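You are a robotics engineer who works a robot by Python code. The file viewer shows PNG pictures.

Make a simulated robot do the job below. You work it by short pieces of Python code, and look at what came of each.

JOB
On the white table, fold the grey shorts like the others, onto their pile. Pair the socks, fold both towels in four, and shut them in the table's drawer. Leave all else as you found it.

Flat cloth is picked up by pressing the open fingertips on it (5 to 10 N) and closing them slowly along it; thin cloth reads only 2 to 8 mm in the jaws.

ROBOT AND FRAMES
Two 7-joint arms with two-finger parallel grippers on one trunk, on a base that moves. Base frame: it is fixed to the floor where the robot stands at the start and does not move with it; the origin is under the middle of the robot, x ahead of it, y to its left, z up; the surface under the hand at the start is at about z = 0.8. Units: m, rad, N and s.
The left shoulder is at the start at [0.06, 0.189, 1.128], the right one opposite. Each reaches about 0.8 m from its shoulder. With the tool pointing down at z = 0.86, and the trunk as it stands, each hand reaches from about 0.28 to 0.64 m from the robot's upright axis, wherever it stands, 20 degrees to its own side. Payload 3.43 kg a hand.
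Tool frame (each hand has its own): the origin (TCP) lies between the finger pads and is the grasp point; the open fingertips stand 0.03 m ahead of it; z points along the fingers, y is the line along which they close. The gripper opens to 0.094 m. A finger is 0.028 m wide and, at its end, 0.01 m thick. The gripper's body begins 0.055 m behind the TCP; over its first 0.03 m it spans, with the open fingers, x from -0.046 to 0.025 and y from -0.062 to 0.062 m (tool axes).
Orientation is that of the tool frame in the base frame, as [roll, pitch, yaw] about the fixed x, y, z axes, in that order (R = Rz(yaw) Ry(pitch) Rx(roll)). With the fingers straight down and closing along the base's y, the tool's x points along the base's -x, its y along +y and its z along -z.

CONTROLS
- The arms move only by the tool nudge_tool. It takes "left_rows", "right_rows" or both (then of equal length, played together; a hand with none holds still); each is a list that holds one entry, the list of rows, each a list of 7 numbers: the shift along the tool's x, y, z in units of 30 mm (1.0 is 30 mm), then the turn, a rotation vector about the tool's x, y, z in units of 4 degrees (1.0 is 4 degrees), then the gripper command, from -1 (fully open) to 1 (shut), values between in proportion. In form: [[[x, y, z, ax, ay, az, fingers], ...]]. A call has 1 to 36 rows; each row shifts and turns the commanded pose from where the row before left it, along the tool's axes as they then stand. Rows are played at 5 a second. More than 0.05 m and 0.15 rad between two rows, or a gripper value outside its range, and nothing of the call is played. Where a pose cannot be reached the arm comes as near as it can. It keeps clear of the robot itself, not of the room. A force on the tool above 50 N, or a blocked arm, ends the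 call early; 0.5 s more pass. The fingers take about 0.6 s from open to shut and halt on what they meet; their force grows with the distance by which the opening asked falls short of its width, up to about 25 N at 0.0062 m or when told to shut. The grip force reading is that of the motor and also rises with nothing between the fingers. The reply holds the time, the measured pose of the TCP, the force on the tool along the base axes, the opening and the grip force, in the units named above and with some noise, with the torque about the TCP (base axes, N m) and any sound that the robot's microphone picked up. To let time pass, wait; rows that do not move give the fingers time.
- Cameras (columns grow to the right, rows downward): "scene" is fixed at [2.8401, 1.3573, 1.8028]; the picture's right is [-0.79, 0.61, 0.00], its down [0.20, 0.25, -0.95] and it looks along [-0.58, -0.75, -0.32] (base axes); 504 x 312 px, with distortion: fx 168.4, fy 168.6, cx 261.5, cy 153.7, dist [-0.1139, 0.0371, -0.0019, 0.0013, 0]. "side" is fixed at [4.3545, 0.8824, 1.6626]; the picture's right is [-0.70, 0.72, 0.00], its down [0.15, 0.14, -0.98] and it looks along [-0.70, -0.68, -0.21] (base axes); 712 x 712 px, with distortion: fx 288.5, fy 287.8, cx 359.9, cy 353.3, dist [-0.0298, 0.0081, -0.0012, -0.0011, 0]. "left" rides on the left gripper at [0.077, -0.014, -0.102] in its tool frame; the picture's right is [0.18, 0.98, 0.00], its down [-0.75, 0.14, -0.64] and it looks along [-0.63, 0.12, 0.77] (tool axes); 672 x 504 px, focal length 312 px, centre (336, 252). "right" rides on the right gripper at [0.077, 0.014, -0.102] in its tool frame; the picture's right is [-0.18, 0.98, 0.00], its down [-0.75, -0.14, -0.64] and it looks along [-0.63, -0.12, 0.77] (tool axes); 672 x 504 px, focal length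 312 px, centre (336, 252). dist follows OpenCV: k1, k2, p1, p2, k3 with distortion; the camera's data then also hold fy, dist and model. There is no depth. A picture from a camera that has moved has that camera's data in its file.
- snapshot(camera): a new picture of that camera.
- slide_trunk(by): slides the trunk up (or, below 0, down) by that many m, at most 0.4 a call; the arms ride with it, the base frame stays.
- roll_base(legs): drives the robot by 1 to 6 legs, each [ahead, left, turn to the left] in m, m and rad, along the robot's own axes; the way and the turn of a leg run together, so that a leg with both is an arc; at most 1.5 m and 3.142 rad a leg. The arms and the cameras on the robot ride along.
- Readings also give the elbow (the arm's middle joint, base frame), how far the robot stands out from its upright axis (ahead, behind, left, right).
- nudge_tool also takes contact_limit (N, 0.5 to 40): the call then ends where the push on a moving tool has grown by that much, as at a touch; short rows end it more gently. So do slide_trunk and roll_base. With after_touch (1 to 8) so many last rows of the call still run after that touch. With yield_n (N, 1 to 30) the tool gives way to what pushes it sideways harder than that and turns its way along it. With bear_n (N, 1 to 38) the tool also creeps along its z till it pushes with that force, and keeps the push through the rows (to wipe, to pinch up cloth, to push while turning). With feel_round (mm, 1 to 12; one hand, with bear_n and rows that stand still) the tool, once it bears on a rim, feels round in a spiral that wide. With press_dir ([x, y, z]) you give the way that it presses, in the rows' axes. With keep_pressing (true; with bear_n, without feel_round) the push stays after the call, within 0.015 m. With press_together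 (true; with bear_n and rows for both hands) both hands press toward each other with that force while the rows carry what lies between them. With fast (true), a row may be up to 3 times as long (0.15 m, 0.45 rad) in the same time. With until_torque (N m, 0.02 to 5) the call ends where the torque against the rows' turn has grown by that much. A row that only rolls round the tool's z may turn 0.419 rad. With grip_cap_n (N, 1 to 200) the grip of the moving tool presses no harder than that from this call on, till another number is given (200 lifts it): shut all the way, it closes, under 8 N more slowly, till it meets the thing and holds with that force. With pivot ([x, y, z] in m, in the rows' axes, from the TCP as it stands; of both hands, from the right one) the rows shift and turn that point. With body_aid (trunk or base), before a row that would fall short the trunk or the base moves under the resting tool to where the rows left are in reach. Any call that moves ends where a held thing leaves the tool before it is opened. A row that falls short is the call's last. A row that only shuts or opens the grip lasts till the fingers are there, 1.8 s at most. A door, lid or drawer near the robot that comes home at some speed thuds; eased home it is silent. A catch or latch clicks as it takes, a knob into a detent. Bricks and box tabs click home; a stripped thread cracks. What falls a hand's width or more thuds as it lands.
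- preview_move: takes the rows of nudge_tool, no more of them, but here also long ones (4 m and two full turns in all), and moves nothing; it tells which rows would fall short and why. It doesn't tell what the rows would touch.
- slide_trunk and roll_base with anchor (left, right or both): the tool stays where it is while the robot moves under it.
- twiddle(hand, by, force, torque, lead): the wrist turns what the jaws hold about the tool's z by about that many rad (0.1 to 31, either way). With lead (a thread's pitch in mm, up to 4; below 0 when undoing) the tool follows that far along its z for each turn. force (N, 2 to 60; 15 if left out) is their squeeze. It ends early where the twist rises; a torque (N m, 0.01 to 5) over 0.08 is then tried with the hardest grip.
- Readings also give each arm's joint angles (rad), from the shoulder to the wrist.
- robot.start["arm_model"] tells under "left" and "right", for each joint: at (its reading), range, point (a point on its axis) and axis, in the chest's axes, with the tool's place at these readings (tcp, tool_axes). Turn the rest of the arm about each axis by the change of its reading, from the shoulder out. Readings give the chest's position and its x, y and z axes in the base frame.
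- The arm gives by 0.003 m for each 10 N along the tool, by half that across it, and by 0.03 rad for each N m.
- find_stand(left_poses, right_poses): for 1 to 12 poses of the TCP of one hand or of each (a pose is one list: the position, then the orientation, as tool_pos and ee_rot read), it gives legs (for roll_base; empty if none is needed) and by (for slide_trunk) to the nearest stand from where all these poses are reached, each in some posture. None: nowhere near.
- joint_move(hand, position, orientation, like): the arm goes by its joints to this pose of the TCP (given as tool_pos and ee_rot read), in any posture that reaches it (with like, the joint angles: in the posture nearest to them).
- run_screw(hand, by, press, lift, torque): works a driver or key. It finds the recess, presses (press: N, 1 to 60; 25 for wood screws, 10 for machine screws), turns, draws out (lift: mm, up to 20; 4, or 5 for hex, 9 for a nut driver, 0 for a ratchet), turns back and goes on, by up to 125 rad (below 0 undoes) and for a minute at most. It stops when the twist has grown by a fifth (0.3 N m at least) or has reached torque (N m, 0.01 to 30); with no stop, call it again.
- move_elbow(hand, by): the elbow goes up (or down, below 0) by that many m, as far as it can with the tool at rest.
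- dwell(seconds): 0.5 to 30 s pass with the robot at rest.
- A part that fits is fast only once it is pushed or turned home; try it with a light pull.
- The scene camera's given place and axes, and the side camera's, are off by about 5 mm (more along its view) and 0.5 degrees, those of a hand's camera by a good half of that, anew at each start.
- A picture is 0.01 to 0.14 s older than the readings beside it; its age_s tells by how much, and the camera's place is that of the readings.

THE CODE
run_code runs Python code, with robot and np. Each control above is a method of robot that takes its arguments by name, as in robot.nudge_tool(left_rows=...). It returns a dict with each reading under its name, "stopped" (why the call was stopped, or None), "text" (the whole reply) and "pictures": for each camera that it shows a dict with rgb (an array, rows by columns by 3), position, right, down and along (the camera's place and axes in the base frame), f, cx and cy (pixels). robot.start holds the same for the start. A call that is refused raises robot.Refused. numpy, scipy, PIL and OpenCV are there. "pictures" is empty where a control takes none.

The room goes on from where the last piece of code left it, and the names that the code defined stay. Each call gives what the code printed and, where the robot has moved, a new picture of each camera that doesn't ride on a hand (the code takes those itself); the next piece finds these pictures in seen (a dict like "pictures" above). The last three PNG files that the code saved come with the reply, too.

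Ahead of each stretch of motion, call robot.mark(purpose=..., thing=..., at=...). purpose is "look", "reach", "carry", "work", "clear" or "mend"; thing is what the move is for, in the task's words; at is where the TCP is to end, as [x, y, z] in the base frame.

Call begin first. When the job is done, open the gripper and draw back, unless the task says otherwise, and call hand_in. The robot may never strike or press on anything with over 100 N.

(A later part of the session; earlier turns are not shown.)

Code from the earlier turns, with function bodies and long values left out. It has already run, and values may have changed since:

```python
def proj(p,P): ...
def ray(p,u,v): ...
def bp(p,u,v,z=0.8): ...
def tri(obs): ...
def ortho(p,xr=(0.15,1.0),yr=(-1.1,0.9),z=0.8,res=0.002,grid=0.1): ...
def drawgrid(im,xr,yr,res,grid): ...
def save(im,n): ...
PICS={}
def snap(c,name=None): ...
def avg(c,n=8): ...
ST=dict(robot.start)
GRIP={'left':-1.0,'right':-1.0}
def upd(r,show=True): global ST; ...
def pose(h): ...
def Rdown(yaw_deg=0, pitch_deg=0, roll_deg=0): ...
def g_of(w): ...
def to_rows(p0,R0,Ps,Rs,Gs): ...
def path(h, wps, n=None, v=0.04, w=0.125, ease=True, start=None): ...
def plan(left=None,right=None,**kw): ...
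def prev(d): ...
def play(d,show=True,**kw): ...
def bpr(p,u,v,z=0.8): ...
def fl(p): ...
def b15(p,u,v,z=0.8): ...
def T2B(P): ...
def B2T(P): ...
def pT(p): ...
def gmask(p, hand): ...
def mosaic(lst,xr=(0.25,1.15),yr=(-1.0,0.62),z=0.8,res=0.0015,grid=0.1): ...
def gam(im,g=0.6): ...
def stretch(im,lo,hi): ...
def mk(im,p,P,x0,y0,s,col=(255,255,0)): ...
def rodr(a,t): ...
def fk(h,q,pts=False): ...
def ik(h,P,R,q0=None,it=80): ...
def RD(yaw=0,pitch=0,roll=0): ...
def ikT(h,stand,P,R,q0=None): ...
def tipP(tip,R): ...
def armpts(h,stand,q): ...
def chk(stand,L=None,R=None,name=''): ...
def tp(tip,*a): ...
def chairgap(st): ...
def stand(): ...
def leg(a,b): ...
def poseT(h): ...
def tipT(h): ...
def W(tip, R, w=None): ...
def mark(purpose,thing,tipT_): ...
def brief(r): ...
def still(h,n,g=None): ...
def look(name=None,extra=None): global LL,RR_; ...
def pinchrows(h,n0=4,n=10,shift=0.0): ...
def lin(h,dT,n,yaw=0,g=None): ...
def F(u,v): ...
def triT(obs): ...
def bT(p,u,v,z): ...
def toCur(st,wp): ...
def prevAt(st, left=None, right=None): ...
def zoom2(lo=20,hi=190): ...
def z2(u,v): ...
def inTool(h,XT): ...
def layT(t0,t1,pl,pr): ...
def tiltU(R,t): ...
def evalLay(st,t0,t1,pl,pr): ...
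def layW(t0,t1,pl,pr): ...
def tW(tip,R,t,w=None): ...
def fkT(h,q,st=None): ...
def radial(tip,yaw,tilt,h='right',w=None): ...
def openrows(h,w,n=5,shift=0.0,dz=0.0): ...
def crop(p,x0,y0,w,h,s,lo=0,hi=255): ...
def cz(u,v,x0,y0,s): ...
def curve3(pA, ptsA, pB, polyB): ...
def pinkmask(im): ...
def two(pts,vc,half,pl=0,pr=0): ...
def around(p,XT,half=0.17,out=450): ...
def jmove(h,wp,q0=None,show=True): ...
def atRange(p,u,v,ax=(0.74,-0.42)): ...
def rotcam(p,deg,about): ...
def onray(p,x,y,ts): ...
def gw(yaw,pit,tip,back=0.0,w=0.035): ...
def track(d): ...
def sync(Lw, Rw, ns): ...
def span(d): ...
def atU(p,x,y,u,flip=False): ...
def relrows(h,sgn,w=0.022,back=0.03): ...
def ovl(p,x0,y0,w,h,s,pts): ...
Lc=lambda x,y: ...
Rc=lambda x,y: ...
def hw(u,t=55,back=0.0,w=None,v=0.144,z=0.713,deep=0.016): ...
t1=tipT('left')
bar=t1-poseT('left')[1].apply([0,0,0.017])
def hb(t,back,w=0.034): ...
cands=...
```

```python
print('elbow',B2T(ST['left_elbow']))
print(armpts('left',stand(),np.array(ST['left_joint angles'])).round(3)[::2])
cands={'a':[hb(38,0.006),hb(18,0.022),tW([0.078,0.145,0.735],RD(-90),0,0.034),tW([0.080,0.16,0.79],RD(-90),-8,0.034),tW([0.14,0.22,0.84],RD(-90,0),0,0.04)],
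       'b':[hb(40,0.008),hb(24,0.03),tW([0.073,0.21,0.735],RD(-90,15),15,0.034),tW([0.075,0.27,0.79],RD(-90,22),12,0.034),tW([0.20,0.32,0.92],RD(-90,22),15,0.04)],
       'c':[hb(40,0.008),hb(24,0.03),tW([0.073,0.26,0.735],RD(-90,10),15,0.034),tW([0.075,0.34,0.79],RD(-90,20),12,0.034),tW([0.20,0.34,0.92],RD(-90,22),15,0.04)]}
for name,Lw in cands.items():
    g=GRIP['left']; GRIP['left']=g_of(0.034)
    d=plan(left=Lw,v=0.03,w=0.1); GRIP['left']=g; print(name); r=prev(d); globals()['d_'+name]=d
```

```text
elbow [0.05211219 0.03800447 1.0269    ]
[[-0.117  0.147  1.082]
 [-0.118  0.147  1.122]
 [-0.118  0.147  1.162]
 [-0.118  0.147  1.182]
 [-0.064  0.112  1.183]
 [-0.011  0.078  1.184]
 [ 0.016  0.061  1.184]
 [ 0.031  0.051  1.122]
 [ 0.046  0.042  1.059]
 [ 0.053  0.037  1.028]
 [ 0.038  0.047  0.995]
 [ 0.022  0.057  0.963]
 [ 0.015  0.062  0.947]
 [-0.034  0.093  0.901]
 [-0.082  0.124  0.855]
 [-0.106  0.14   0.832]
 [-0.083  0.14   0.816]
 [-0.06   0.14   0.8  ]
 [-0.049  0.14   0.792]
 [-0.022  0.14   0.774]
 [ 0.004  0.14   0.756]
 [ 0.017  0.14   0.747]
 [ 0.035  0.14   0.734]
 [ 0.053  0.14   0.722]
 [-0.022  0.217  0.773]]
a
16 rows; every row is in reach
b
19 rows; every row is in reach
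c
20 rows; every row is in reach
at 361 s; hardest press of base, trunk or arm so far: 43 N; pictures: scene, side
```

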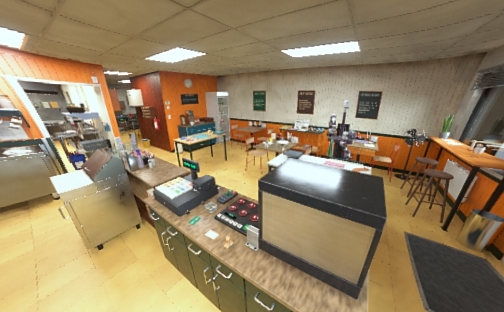

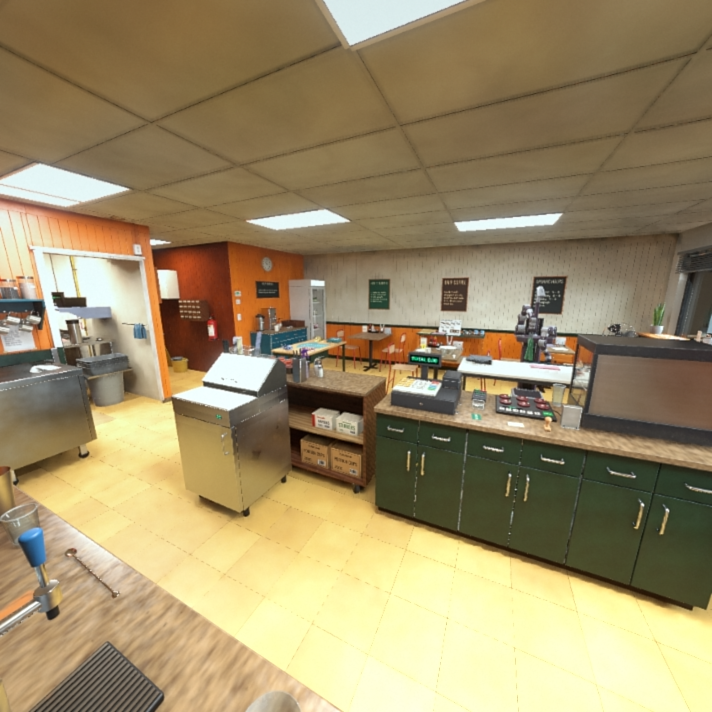

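```python
Lw=[hb(40,0.008),hb(24,0.034),tW([0.073,0.21,0.742],RD(-90,15),15,0.034),tW([0.075,0.27,0.797],RD(-90,22),12,0.034),tW([0.21,0.32,0.92],RD(-90,26),12,0.05)]
g=GRIP['left']; GRIP['left']=g_of(0.034)
d=plan(left=Lw,v=0.03,w=0.1); GRIP['left']=g
d={'left':still('left',2,g_of(0.034))+d['left']}; r=prev(d)
if 'every row' in r['text']:
    mark('clear','drawer',[0.21,0.32,0.92])
    r=play(d); print(ST['left_joint angles'])
    look('79')
```

```text
21 rows; left hand would fall short: row 9 (row 9: the arm would meet the robot's body; short by 0.007 m and 0.052 rad; another posture of the arm reaches the last pose; with body_aid the robot looks for a place from which the rows are in reach)
at 361 s; hardest press of base, trunk or arm so far: 43 N; pictures: scene, side
```

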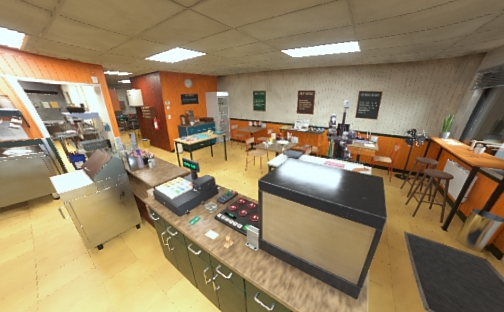

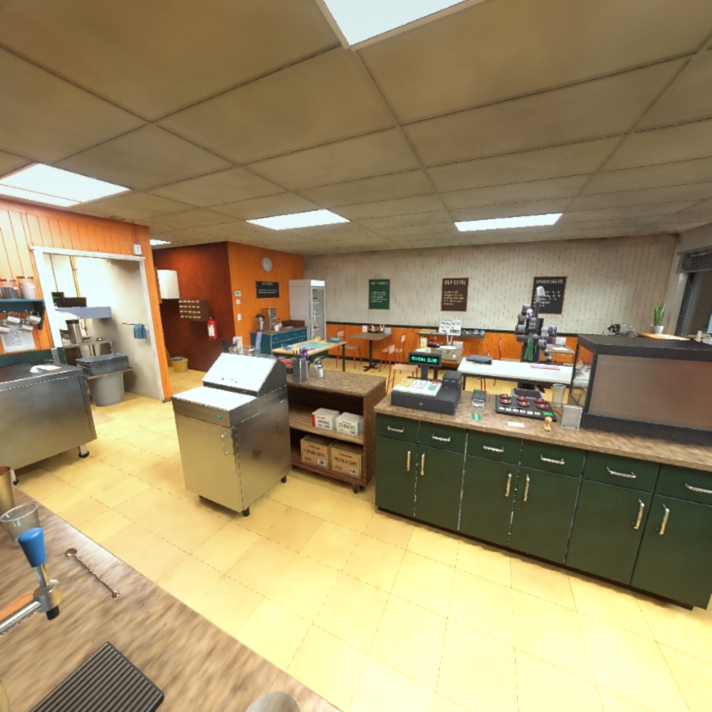

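```python
for Lw in ([hb(38,0.008),hb(19,0.032),tW([0.075,0.215,0.74],RD(-90,15),10,0.034),tW([0.077,0.28,0.797],RD(-90,22),8,0.034),tW([0.21,0.32,0.92],RD(-90,26),12,0.05)],
           [hb(38,0.008),hb(16,0.03),tW([0.076,0.23,0.738],RD(-90,15),8,0.034),tW([0.077,0.30,0.797],RD(-90,22),6,0.034),tW([0.21,0.32,0.92],RD(-90,26),12,0.05)]):
    g=GRIP['left']; GRIP['left']=g_of(0.034)
    d=plan(left=Lw,v=0.03,w=0.1); GRIP['left']=g
    d={'left':still('left',2,g_of(0.034))+d['left']}; r=prev(d)
    if 'every row' in r['text']:
        mark('clear','drawer',[0.21,0.32,0.92])
        r=play(d); print(ST['left_joint angles'])
        look('79'); break
```

```text
22 rows; every row is in reach
t 366.4 stopped: None stand [-0.178 -0.039 -0.355  1.184]
  left tipT [0.2073 0.32   0.9246] z [ 0.18 -0.44 -0.88] y [ 0.98 -0.01  0.21] F [-0.3  0.2  0. ] open 0.0488 gf 0.1
  right tipT [ 0.2207 -0.1195  1.0895] z [ 0. -0. -1.] y [-0.02  1.   -0.  ] F [-0.1 -0.5 -0.7] open 0.0116 gf 24.9
[0.777, 0.953, -0.227, 2.039, -2.403, -0.712, 0.098]
at 367 s; hardest press of base, trunk or arm so far: 43 N; pictures: scene, side, a.png
```

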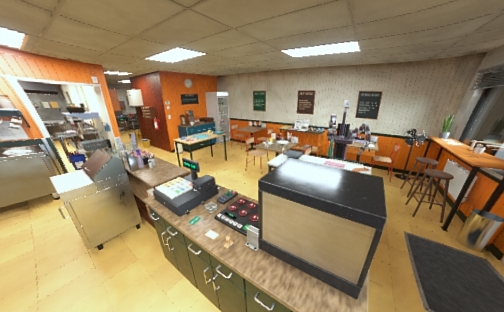

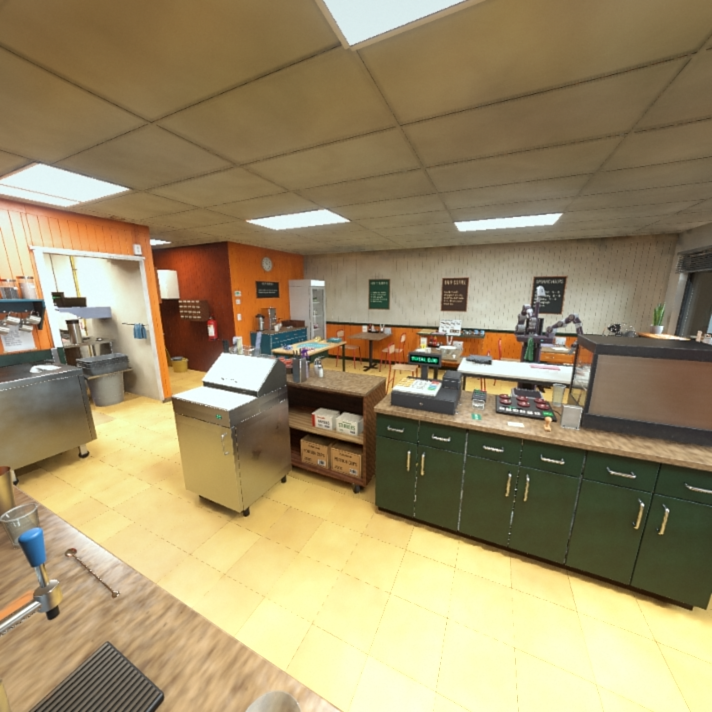

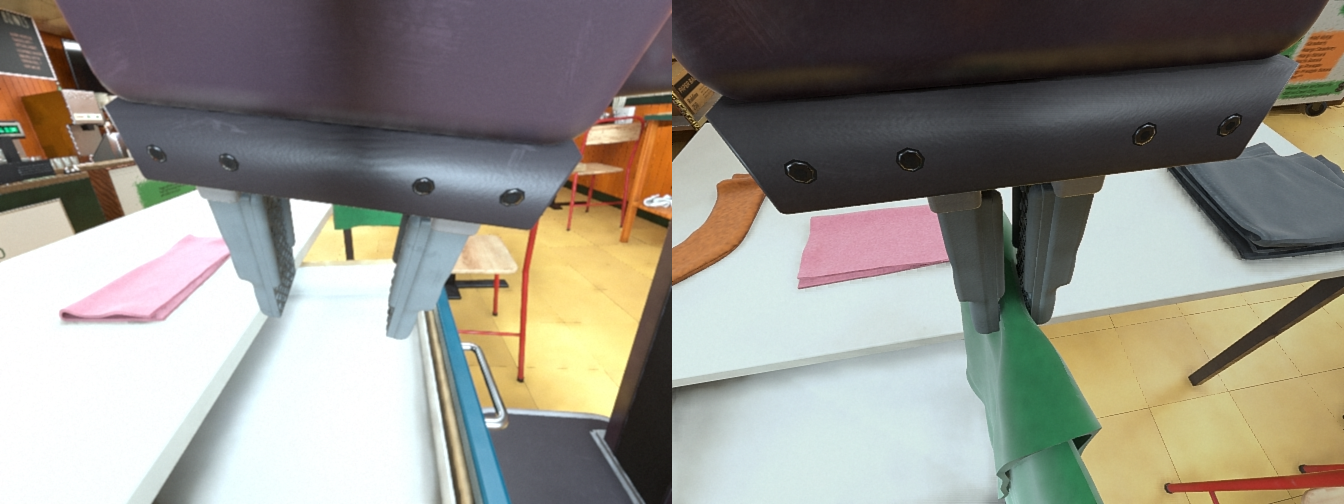

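```python
pl=avg('left',6); PICS['L79a']=pl
save(crop(pl,260,195,220,150,6,100,255),'b')
save(crop(pl,380,300,170,204,5,0,255),'c')
def atV(p,x,y,v):
    dd=B2T(ray(p,*F(x,y))); o=B2T(p['position']); return (o+(v-o[1])/dd[1]*dd).round(3)
print('cam',B2T(pl['position']))
```

```text
cam [0.17528387 0.44793742 1.0051    ]
at 368 s; hardest press of base, trunk or arm so far: 43 N; pictures: b.png, c.png
```

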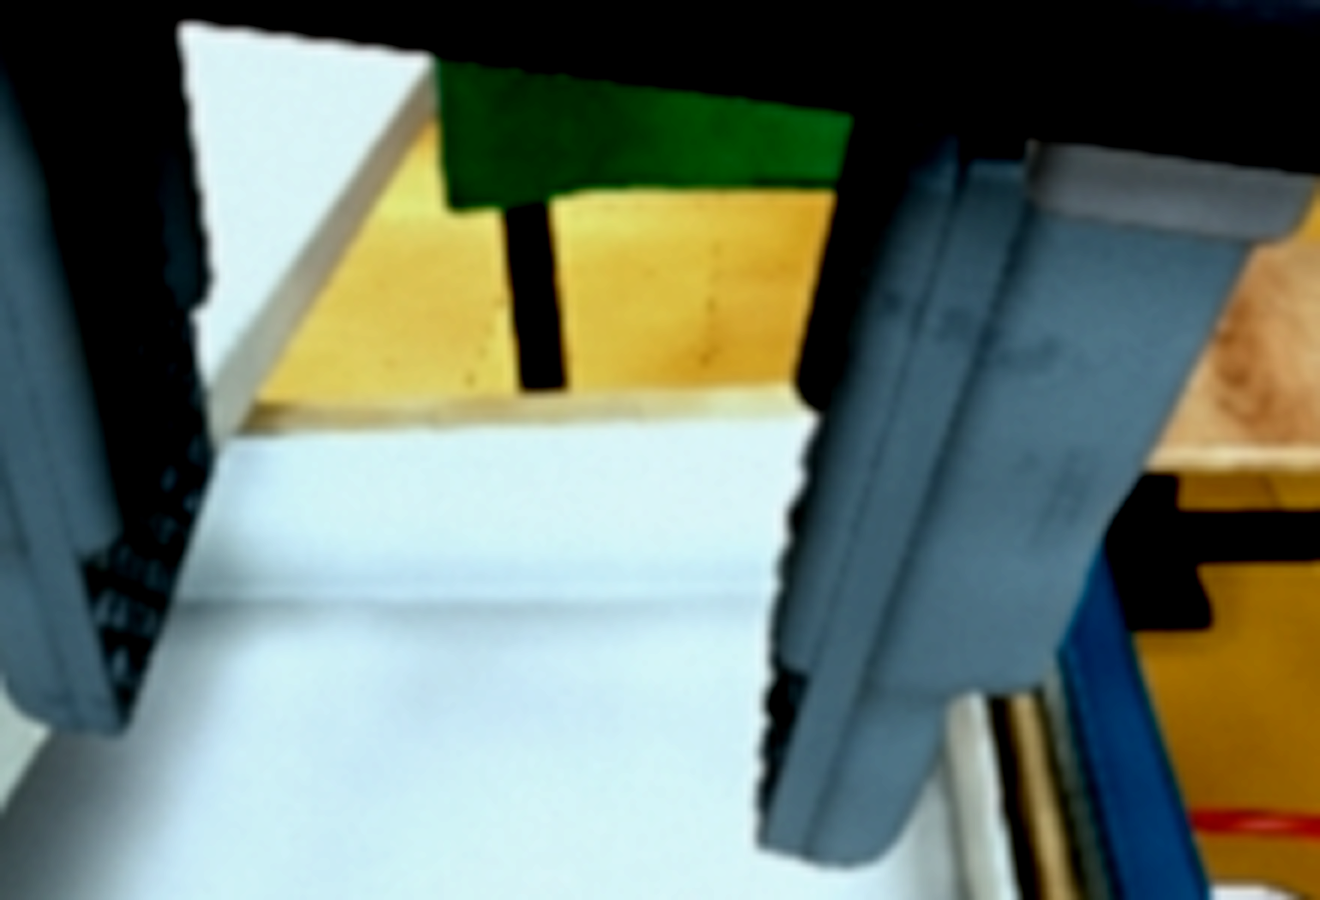

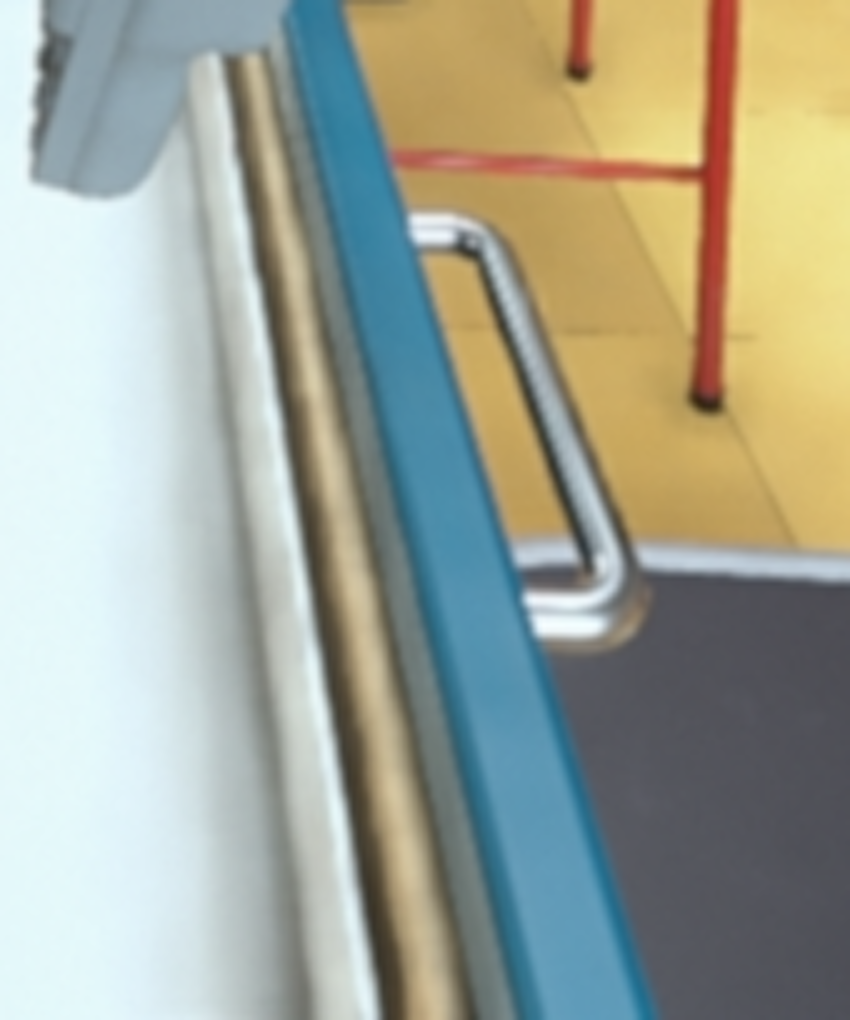

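```python
cb=lambda x,y:(260+x/6-0.5,195+y/6-0.5); cc=lambda x,y:(380+x/5-0.5,300+y/5-0.5)
for v in(-0.135,-0.12,-0.105): print(v,'wall top',atV(pl,*cb(540,425),v),'outer',atV(pl,*cb(540,393),v-0.012),'foot',atV(pl,*cb(540,603),v))
print('towel bottom',atV(pl,*cb(450,210),-0.10),atV(pl,*cb(600,190),-0.10),atV(pl,*cb(830,188),-0.10))
for nm,q in{'front outer':(555,680),'front inner':(440,680),'wood':(385,680),'liner top':(325,680),'liner low':(265,680)}.items():
    print(nm,[bT(pl,*cc(*q),z).round(3).tolist() for z in(0.775,0.75,0.72,0.67)])
print('bar',bT(pl,*cc(550,400),0.7075))
pr=avg('right',4)
save(np.hstack([crop(PICS['R77'],150,440,200,64,6),]),'b')
print('left wall in R',bT(pr,2,420,0.67),bT(pr,2,500,0.67))
```

```text
-0.135 wall top [ 0.275 -0.135  0.726] outer [ 0.276 -0.147  0.732] foot [ 0.283 -0.135  0.654]
-0.12 wall top [ 0.273 -0.12   0.733] outer [ 0.273 -0.132  0.739] foot [ 0.28  -0.12   0.663]
-0.105 wall top [ 0.27  -0.105  0.74 ] outer [ 0.271 -0.117  0.746] foot [ 0.277 -0.105  0.672]
towel bottom [ 0.289 -0.1    0.819] [ 0.242 -0.1    0.822] [ 0.172 -0.1    0.818]
front outer [[0.114, 0.273, 0.775], [0.108, 0.254, 0.75], [0.1, 0.231, 0.72], [0.086, 0.193, 0.67]]
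front inner [[0.131, 0.274, 0.775], [0.126, 0.255, 0.75], [0.12, 0.232, 0.72], [0.11, 0.195, 0.67]]
wood [[0.139, 0.275, 0.775], [0.135, 0.256, 0.75], [0.13, 0.233, 0.72], [0.122, 0.196, 0.67]]
liner top [[0.148, 0.275, 0.775], [0.144, 0.256, 0.75], [0.141, 0.234, 0.72], [0.135, 0.196, 0.67]]
liner low [[0.156, 0.276, 0.775], [0.154, 0.257, 0.75], [0.152, 0.235, 0.72], [0.148, 0.197, 0.67]]
bar [0.0782 0.1504 0.7075]
left wall in R [0.342  0.3937 0.67  ] [0.2331 0.3436 0.67  ]
at 368 s; hardest press of base, trunk or arm so far: 43 N; pictures: b.png
```

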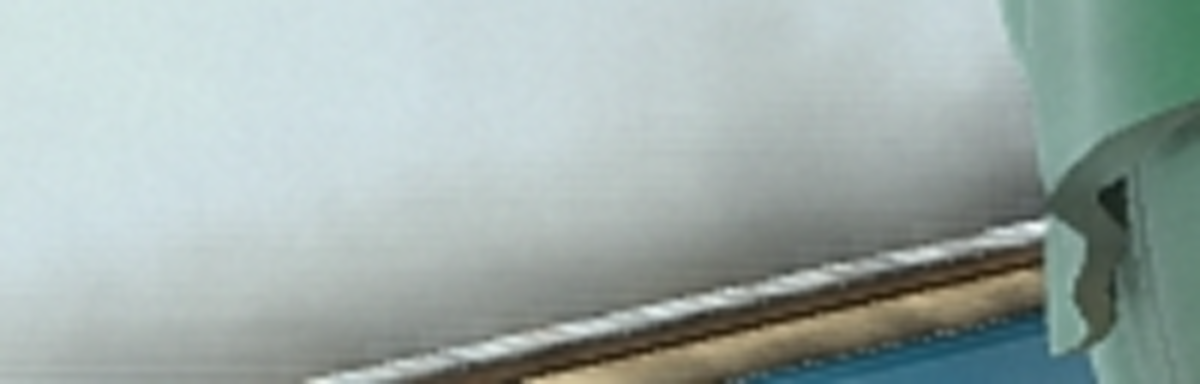

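```python
def gpath(u,pts,yaw=0): return [W([u,v,z],RD(yaw,0,ro)) for v,z,ro in pts]
GP=[(-0.18,1.05,0),(-0.17,0.96,-4),(-0.06,0.915,-15),(0.05,0.85,-28),(0.13,0.76,-38),(0.175,0.685,-42)]
for st in((-0.178,-0.04,0,1.184),(-0.178,0.1,0,1.184),(-0.178,0.2,0,1.184),(-0.178,0.2,0,1.12),(-0.12,0.2,0,1.184),(-0.12,0.25,0,1.184),(-0.12,0.2,0,1.12)):
    for v,z,ro in GP[-1:]:
        R=RD(0,0,ro); chk(st,None,(tipP([0.257,v,z],R),R),str(st))
print(ST['right_joint angles'])
```

```text
(-0.178, -0.04, 0, 1.184) r err 0.156 q [-1.   1.7  0.   0.8 -0.5  0.9  1.2] 
(-0.178, 0.1, 0, 1.184) r err 0.084 q [-0.8  1.7  0.   0.9 -0.6  0.9  1.2] 
(-0.178, 0.2, 0, 1.184) r err 0.040 q [-0.7  1.9 -0.4  1.2 -0.7  0.9  1.2] 
(-0.178, 0.2, 0, 1.12) r err 0.035 q [-0.7  1.5  0.   1.2 -0.7  0.9  1.2] 
(-0.12, 0.2, 0, 1.184) r err 0.019 q [-0.8  1.7 -0.   1.1 -0.6  0.9  1.3] 
(-0.12, 0.25, 0, 1.184) r err 0.000 q [-0.7  1.7  0.1  1.1 -0.7  0.9  1.3] 
(-0.12, 0.2, 0, 1.12) r err 0.015 q [-0.8  1.5 -0.1  1.4 -0.6  0.9  1.3] 
[-0.318, 0.138, 0.328, 1.782, -0.002, 0.892, 0.297]
at 368 s; hardest press of base, trunk or arm so far: 43 N; pictures: none, as the robot has not moved
```

```python
for st in((-0.13,0.30,0,1.184),(-0.13,0.27,0,1.184),(-0.13,0.33,0,1.184),(-0.15,0.32,0,1.184)):
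    prevAt(st,None,[W(tipT('right'),poseT('right')[1])]+gpath(0.257,GP+[(0.19,0.683,-44)]))
    R=RD(0,0,-42); chk(st,None,(tipP([0.257,0.18,0.685],R),R))
```

```text
(-0.13, 0.3, 0, 1.184) every row is in reach
 r err 0.000 q [-0.6  1.4  0.5  0.9 -0.8  0.9  1.3] 
(-0.13, 0.27, 0, 1.184) right hand would fall short: row 8 (row 8: joint 6 at its end (1 is at the shoulder); short by 0.005 m and 0.017 rad; another posture of the arm reaches the last pose; )
 r err 0.000 q [-0.7  1.6  0.2  1.  -0.7  0.9  1.3] 
(-0.13, 0.33, 0, 1.184) every row is in reach
 r err 0.000 q [-0.5  1.4  0.6  0.9 -0.8  0.9  1.3] 
(-0.15, 0.32, 0, 1.184) every row is in reach
 r err 0.000 q [-0.5  1.5  0.5  0.8 -0.8  0.9  1.2]
at 368 s; hardest press of base, trunk or arm so far: 43 N; pictures: scene, side
```

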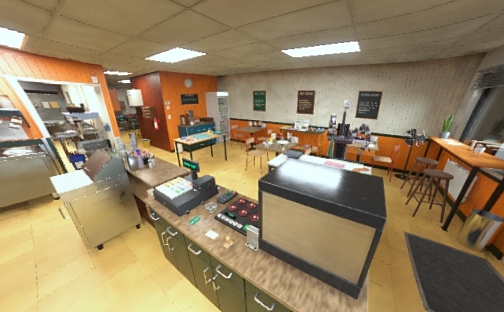

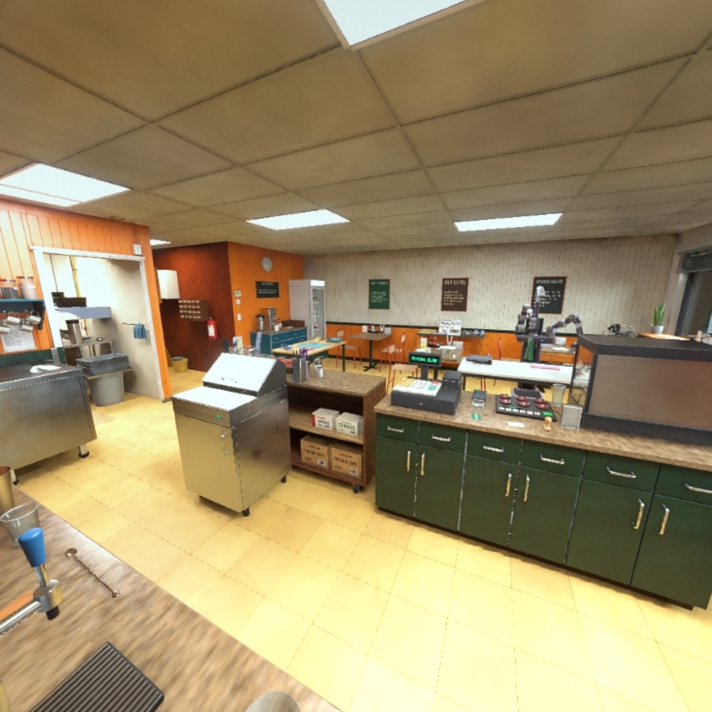

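```python
mark('carry','green towel',[0.257,0.18,0.685])
r=upd(robot.roll_base(legs=[leg(stand(),(-0.13,0.31,0))],anchor='right'))
print(ST['right_joint angles'])
GP=[(-0.19,1.05,0),(-0.185,0.96,-4),(-0.07,0.92,-15),(0.03,0.86,-26)]
d=plan(right=gpath(0.257,GP),v=0.018,w=0.08); r=prev(d)
r=prev(plan(right=gpath(0.257,GP+[(0.12,0.77,-37),(0.18,0.685,-42)]),v=0.025,w=0.08))
look('80')
```

```text
t 376.1 stopped: None stand [-0.132  0.305 -0.029  1.184]
  left tipT [0.2508 0.6665 0.9244] z [ 0.19 -0.44 -0.88] y [0.98 0.   0.21] F [-0.1  0.3  0.5] open 0.0488 gf 0.1
  right tipT [ 0.2189 -0.1252  1.0898] z [ 0. -0. -1.] y [-0.02  1.   -0.  ] F [-0.  -0.3 -0.8] open 0.0116 gf 24.1
[0.691, 0.202, 0.316, 1.698, 0.0, 0.923, -0.707]
25 rows; every row is in reach
28 rows; every row is in reach
at 377 s; hardest press of base, trunk or arm so far: 43 N; pictures: scene, side, a.png
```

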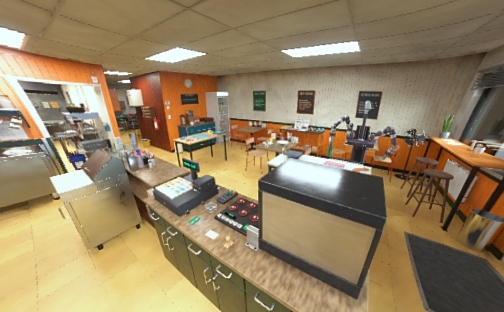

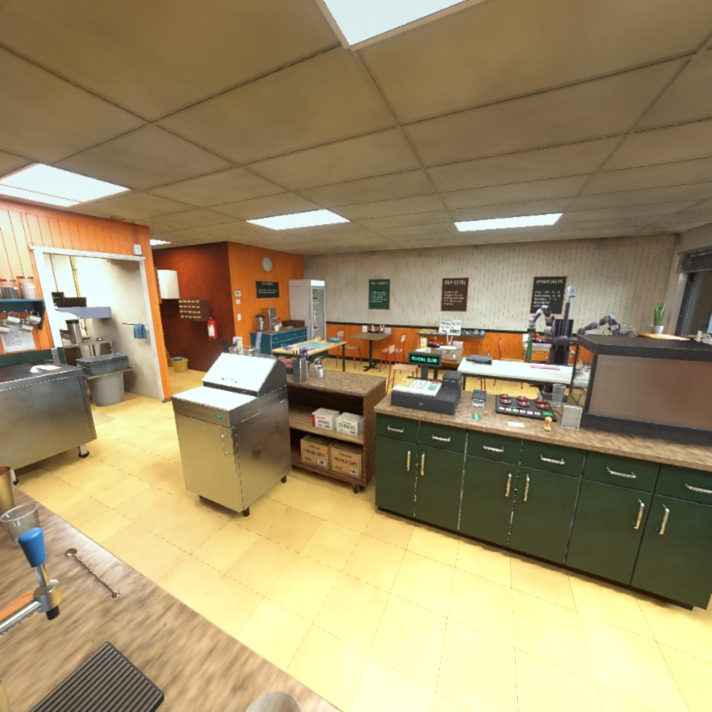

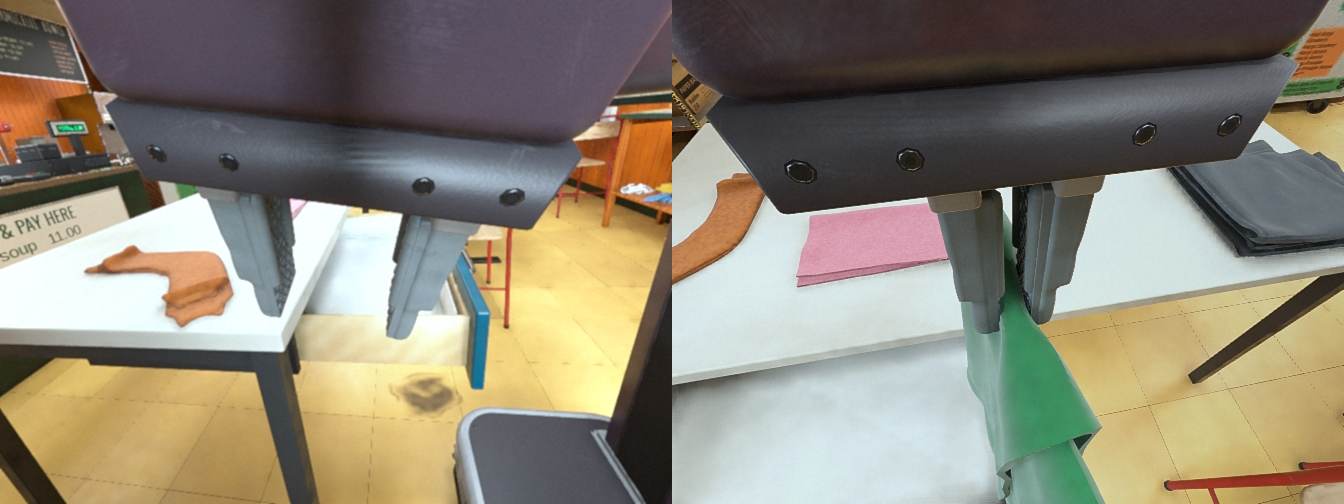

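```python
pl=avg('left',4); PICS['L80a']=pl
print('left wall',atV(pl,350,315.5,0.415),atV(pl,350,362,0.415),'front',atV(pl,480,312,0.44),atV(pl,478,388,0.44))
d=plan(right=gpath(0.255,GP),v=0.018,w=0.08); r=prev(d)
play(d)
look('81')
save(crop(LL,290,190,220,150,6,0,255),'b')
```

```text
left wall [0.294 0.415 0.742] [0.304 0.415 0.654] front [0.123 0.44  0.763] [0.12  0.44  0.635]
25 rows; every row is in reach
t 382.4 stopped: None stand [-0.132  0.305 -0.029  1.184]
  left tipT [0.251  0.667  0.9241] z [ 0.19 -0.44 -0.88] y [0.98 0.   0.21] F [0.  0.3 0.3] open 0.0488 gf 0.1
  right tipT [0.2552 0.0307 0.8602] z [ 0.   -0.43 -0.9 ] y [-0.    0.9  -0.43] F [ 0.3 -0.7 -0.2] open 0.0114 gf 24.6
at 383 s; hardest press of base, trunk or arm so far: 43 N; pictures: scene, side, a.png, b.png
```

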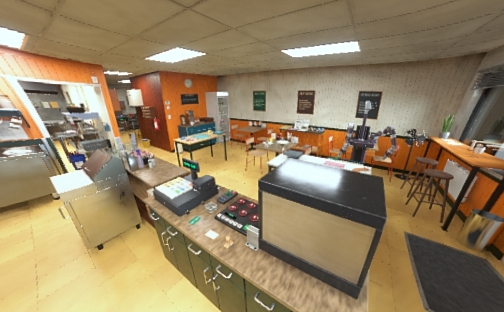

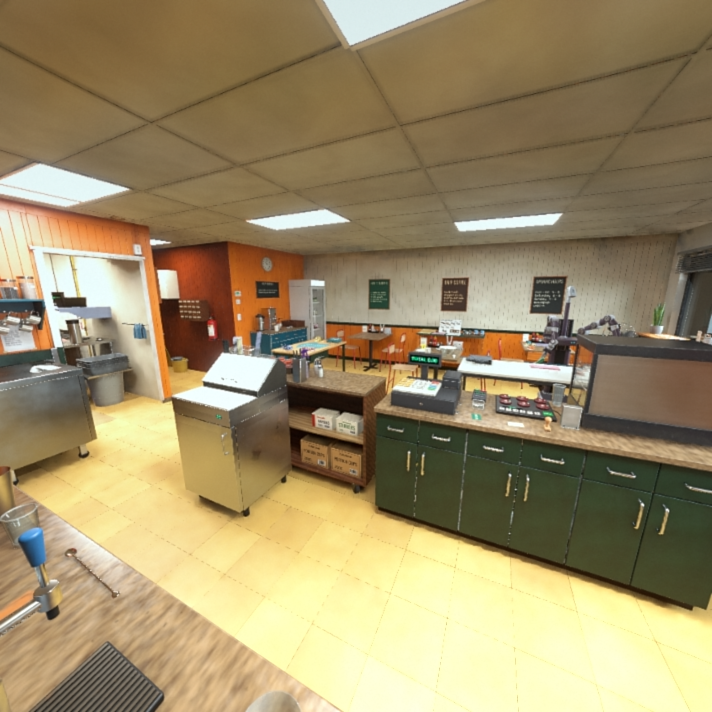

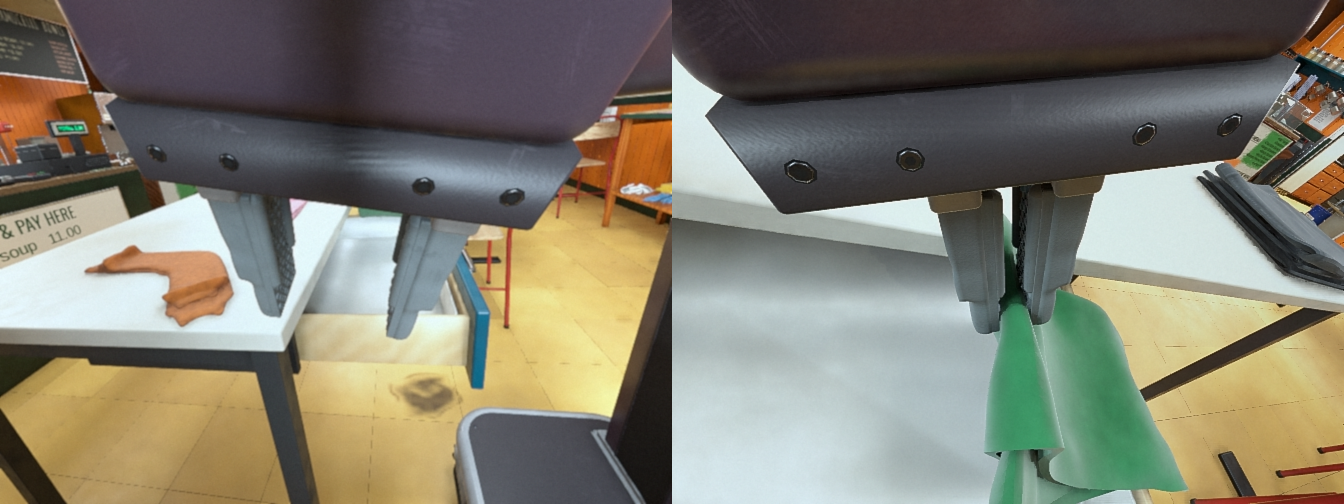

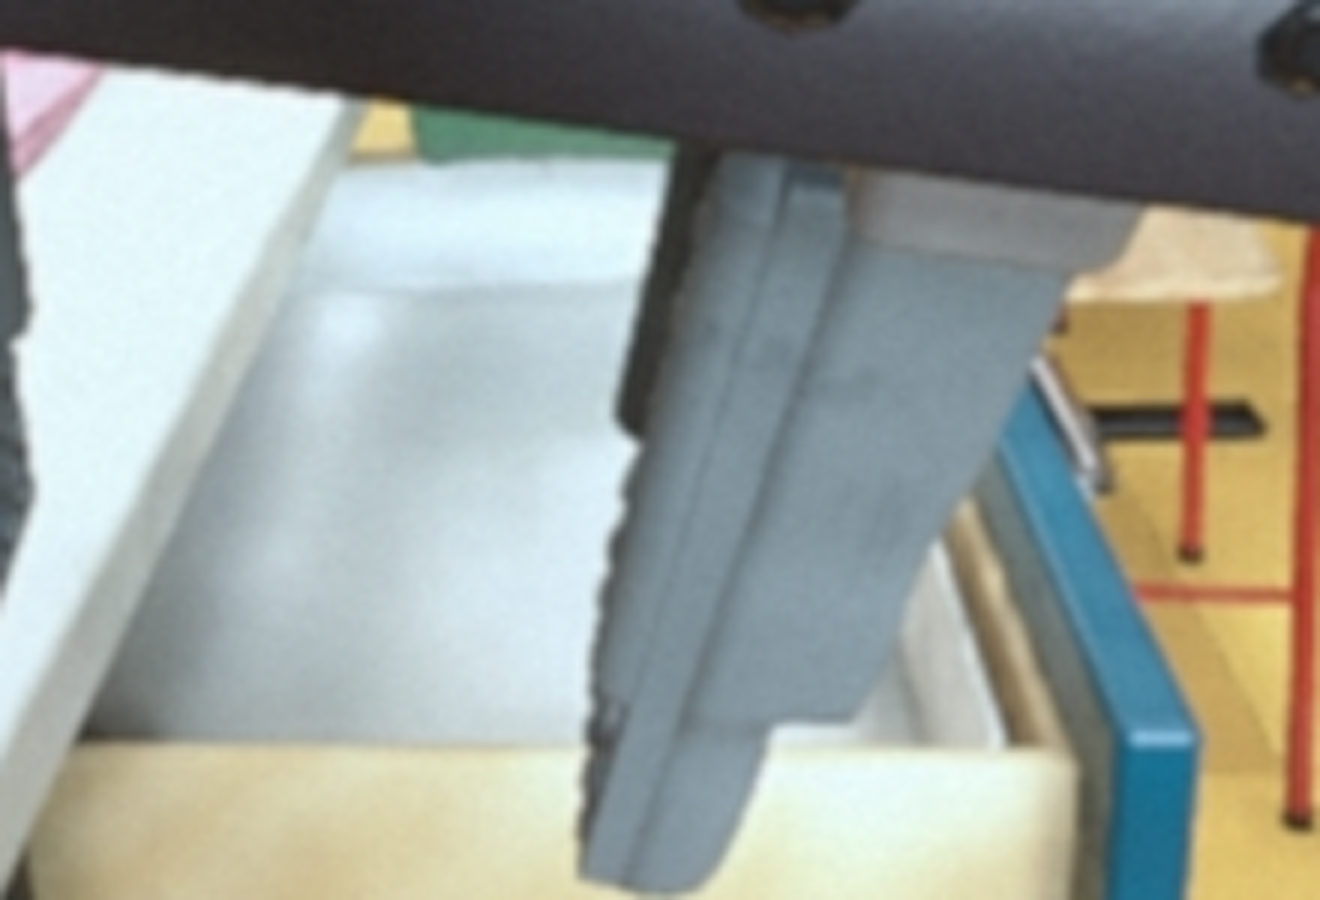

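```python
d=plan(right=gpath(0.255,[(0.10,0.785,-35),(0.15,0.725,-40),(0.175,0.705,-42)]),v=0.018,w=0.08); r=prev(d)
play(d)
look('82')
save(crop(LL,290,190,220,150,6,0,255),'b')
```

```text
14 rows; every row is in reach
t 387.3 stopped: None stand [-0.132  0.306 -0.029  1.184]
  left tipT [0.2508 0.6669 0.9242] z [ 0.19 -0.44 -0.88] y [0.98 0.   0.21] F [-0.   0.2  0.4] open 0.0488 gf 0.0
  right tipT [0.2555 0.173  0.7045] z [-0.   -0.67 -0.74] y [ 0.01  0.74 -0.67] F [ 0.1 -0.8  0.4] open 0.0111 gf 23.4
at 387 s; hardest press of base, trunk or arm so far: 43 N; pictures: scene, side, a.png, b.png
```

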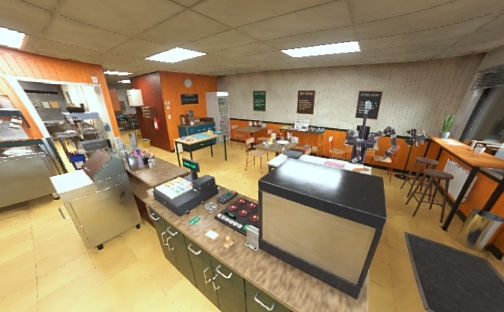

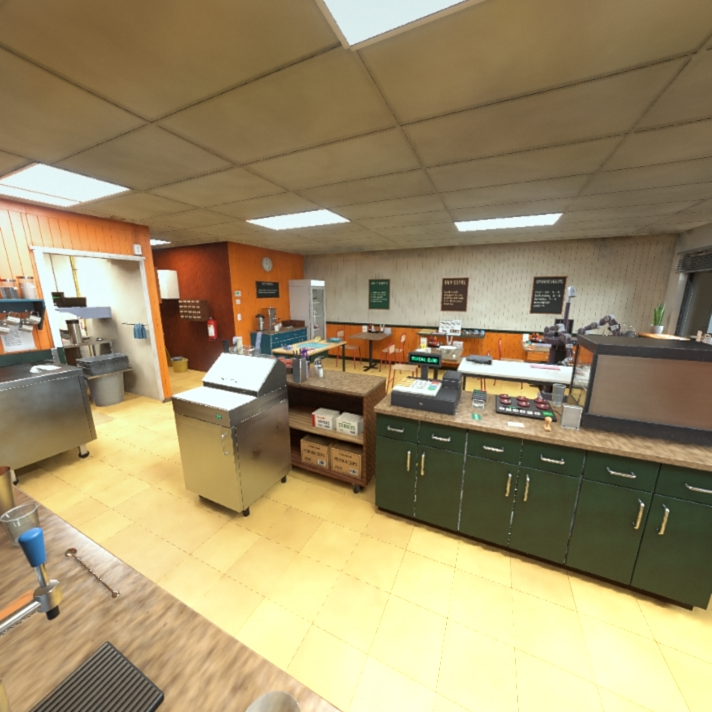

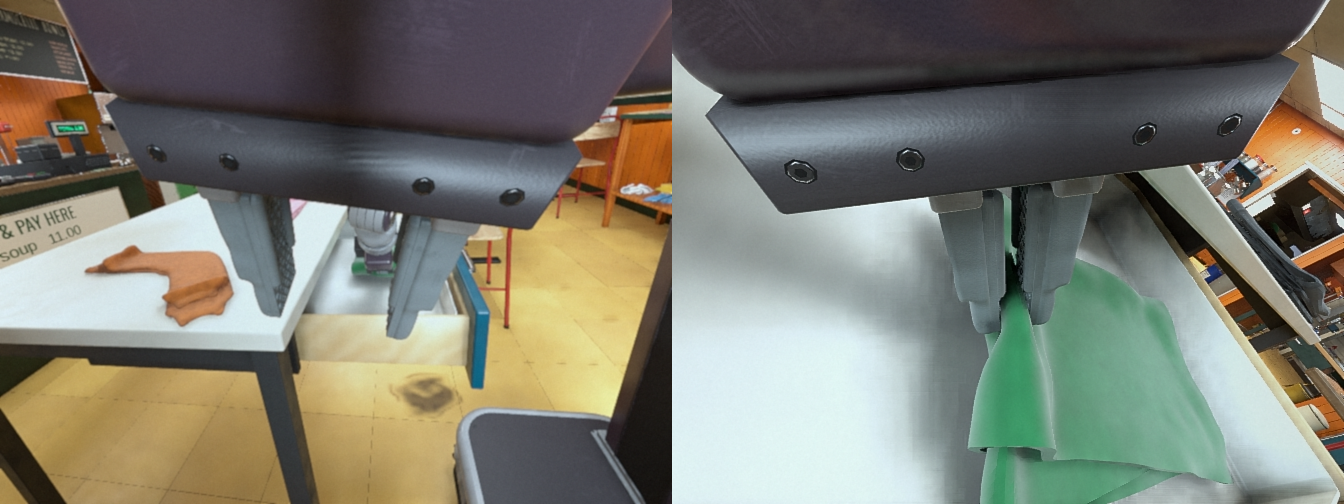

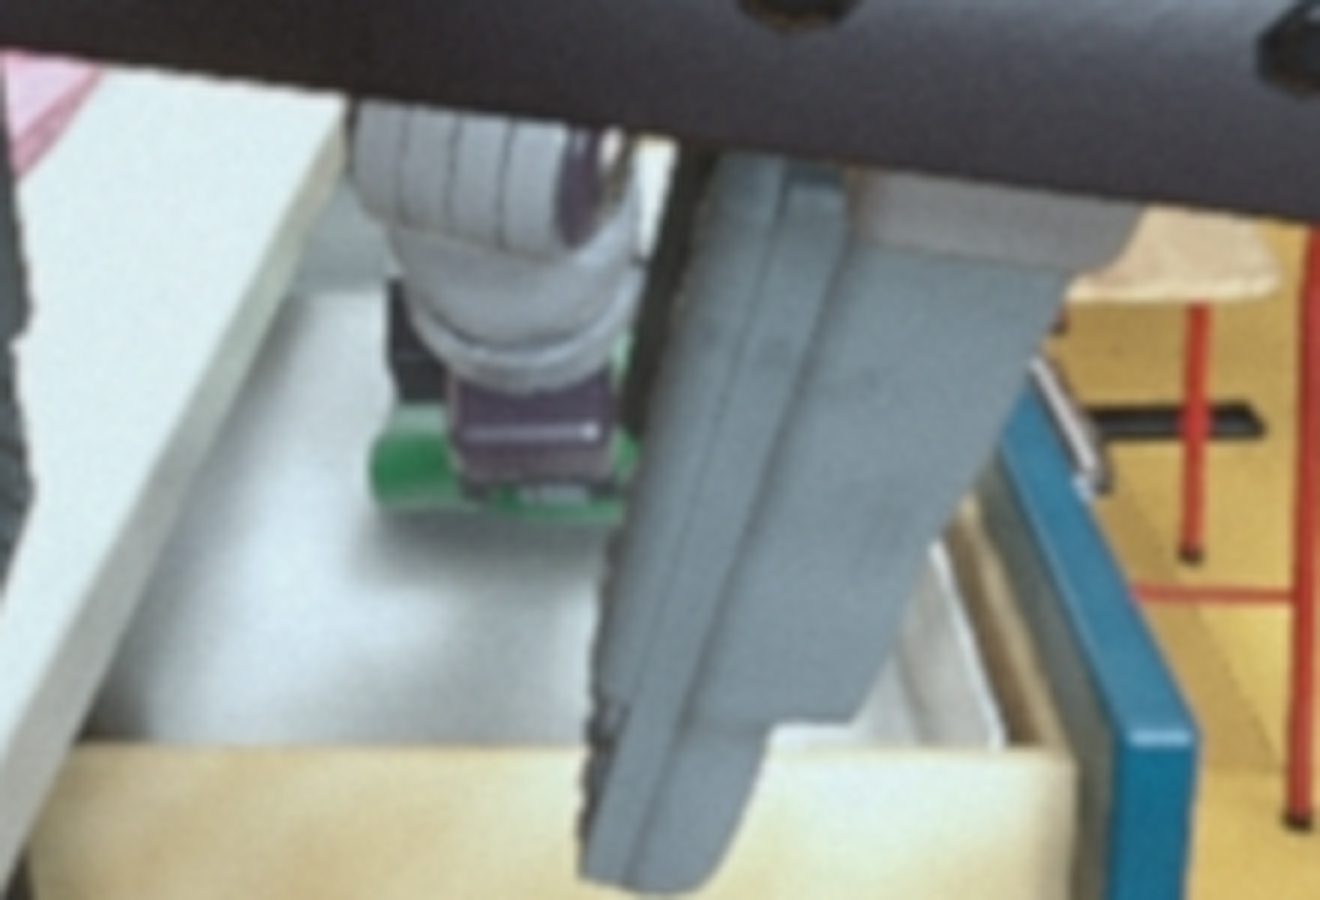

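```python
print(bT(RR_,553,470,0.68),bT(RR_,495,303,0.68),bT(RR_,405,260,0.68))
rows=lin('right',[0,0.010,-0.032],8); r=prev({'right':rows})
r=play({'right':rows},contact_limit=3)
look('83')
save(crop(RR_,270,230,330,274,4,0,255),'b')
```

```text
[ 0.1686 -0.0794  0.68  ] [ 0.365  -0.2059  0.68  ] [0.3565 0.0263 0.68  ]
8 rows; every row is in reach
t 389.5 stopped: stopped in row 8 (right hand): the force on the tool changed by as much as was asked; the commanded pose now lies on the row's line, as far along as the tool got stand [-0.132  0.306 -0.023  1.18 ]
  left tipT [0.2509 0.6671 0.9241] z [ 0.19 -0.44 -0.88] y [0.98 0.   0.21] F [-0.3  0.   0.8] open 0.0488 gf 0.1
  right tipT [0.2559 0.1807 0.6812] z [-0.   -0.68 -0.74] y [ 0.01  0.74 -0.68] F [ 0.5 -0.8  2.8] open 0.0112 gf 23.8
at 389 s; hardest press of base, trunk or arm so far: 43 N; pictures: scene, side, a.png, b.png
```

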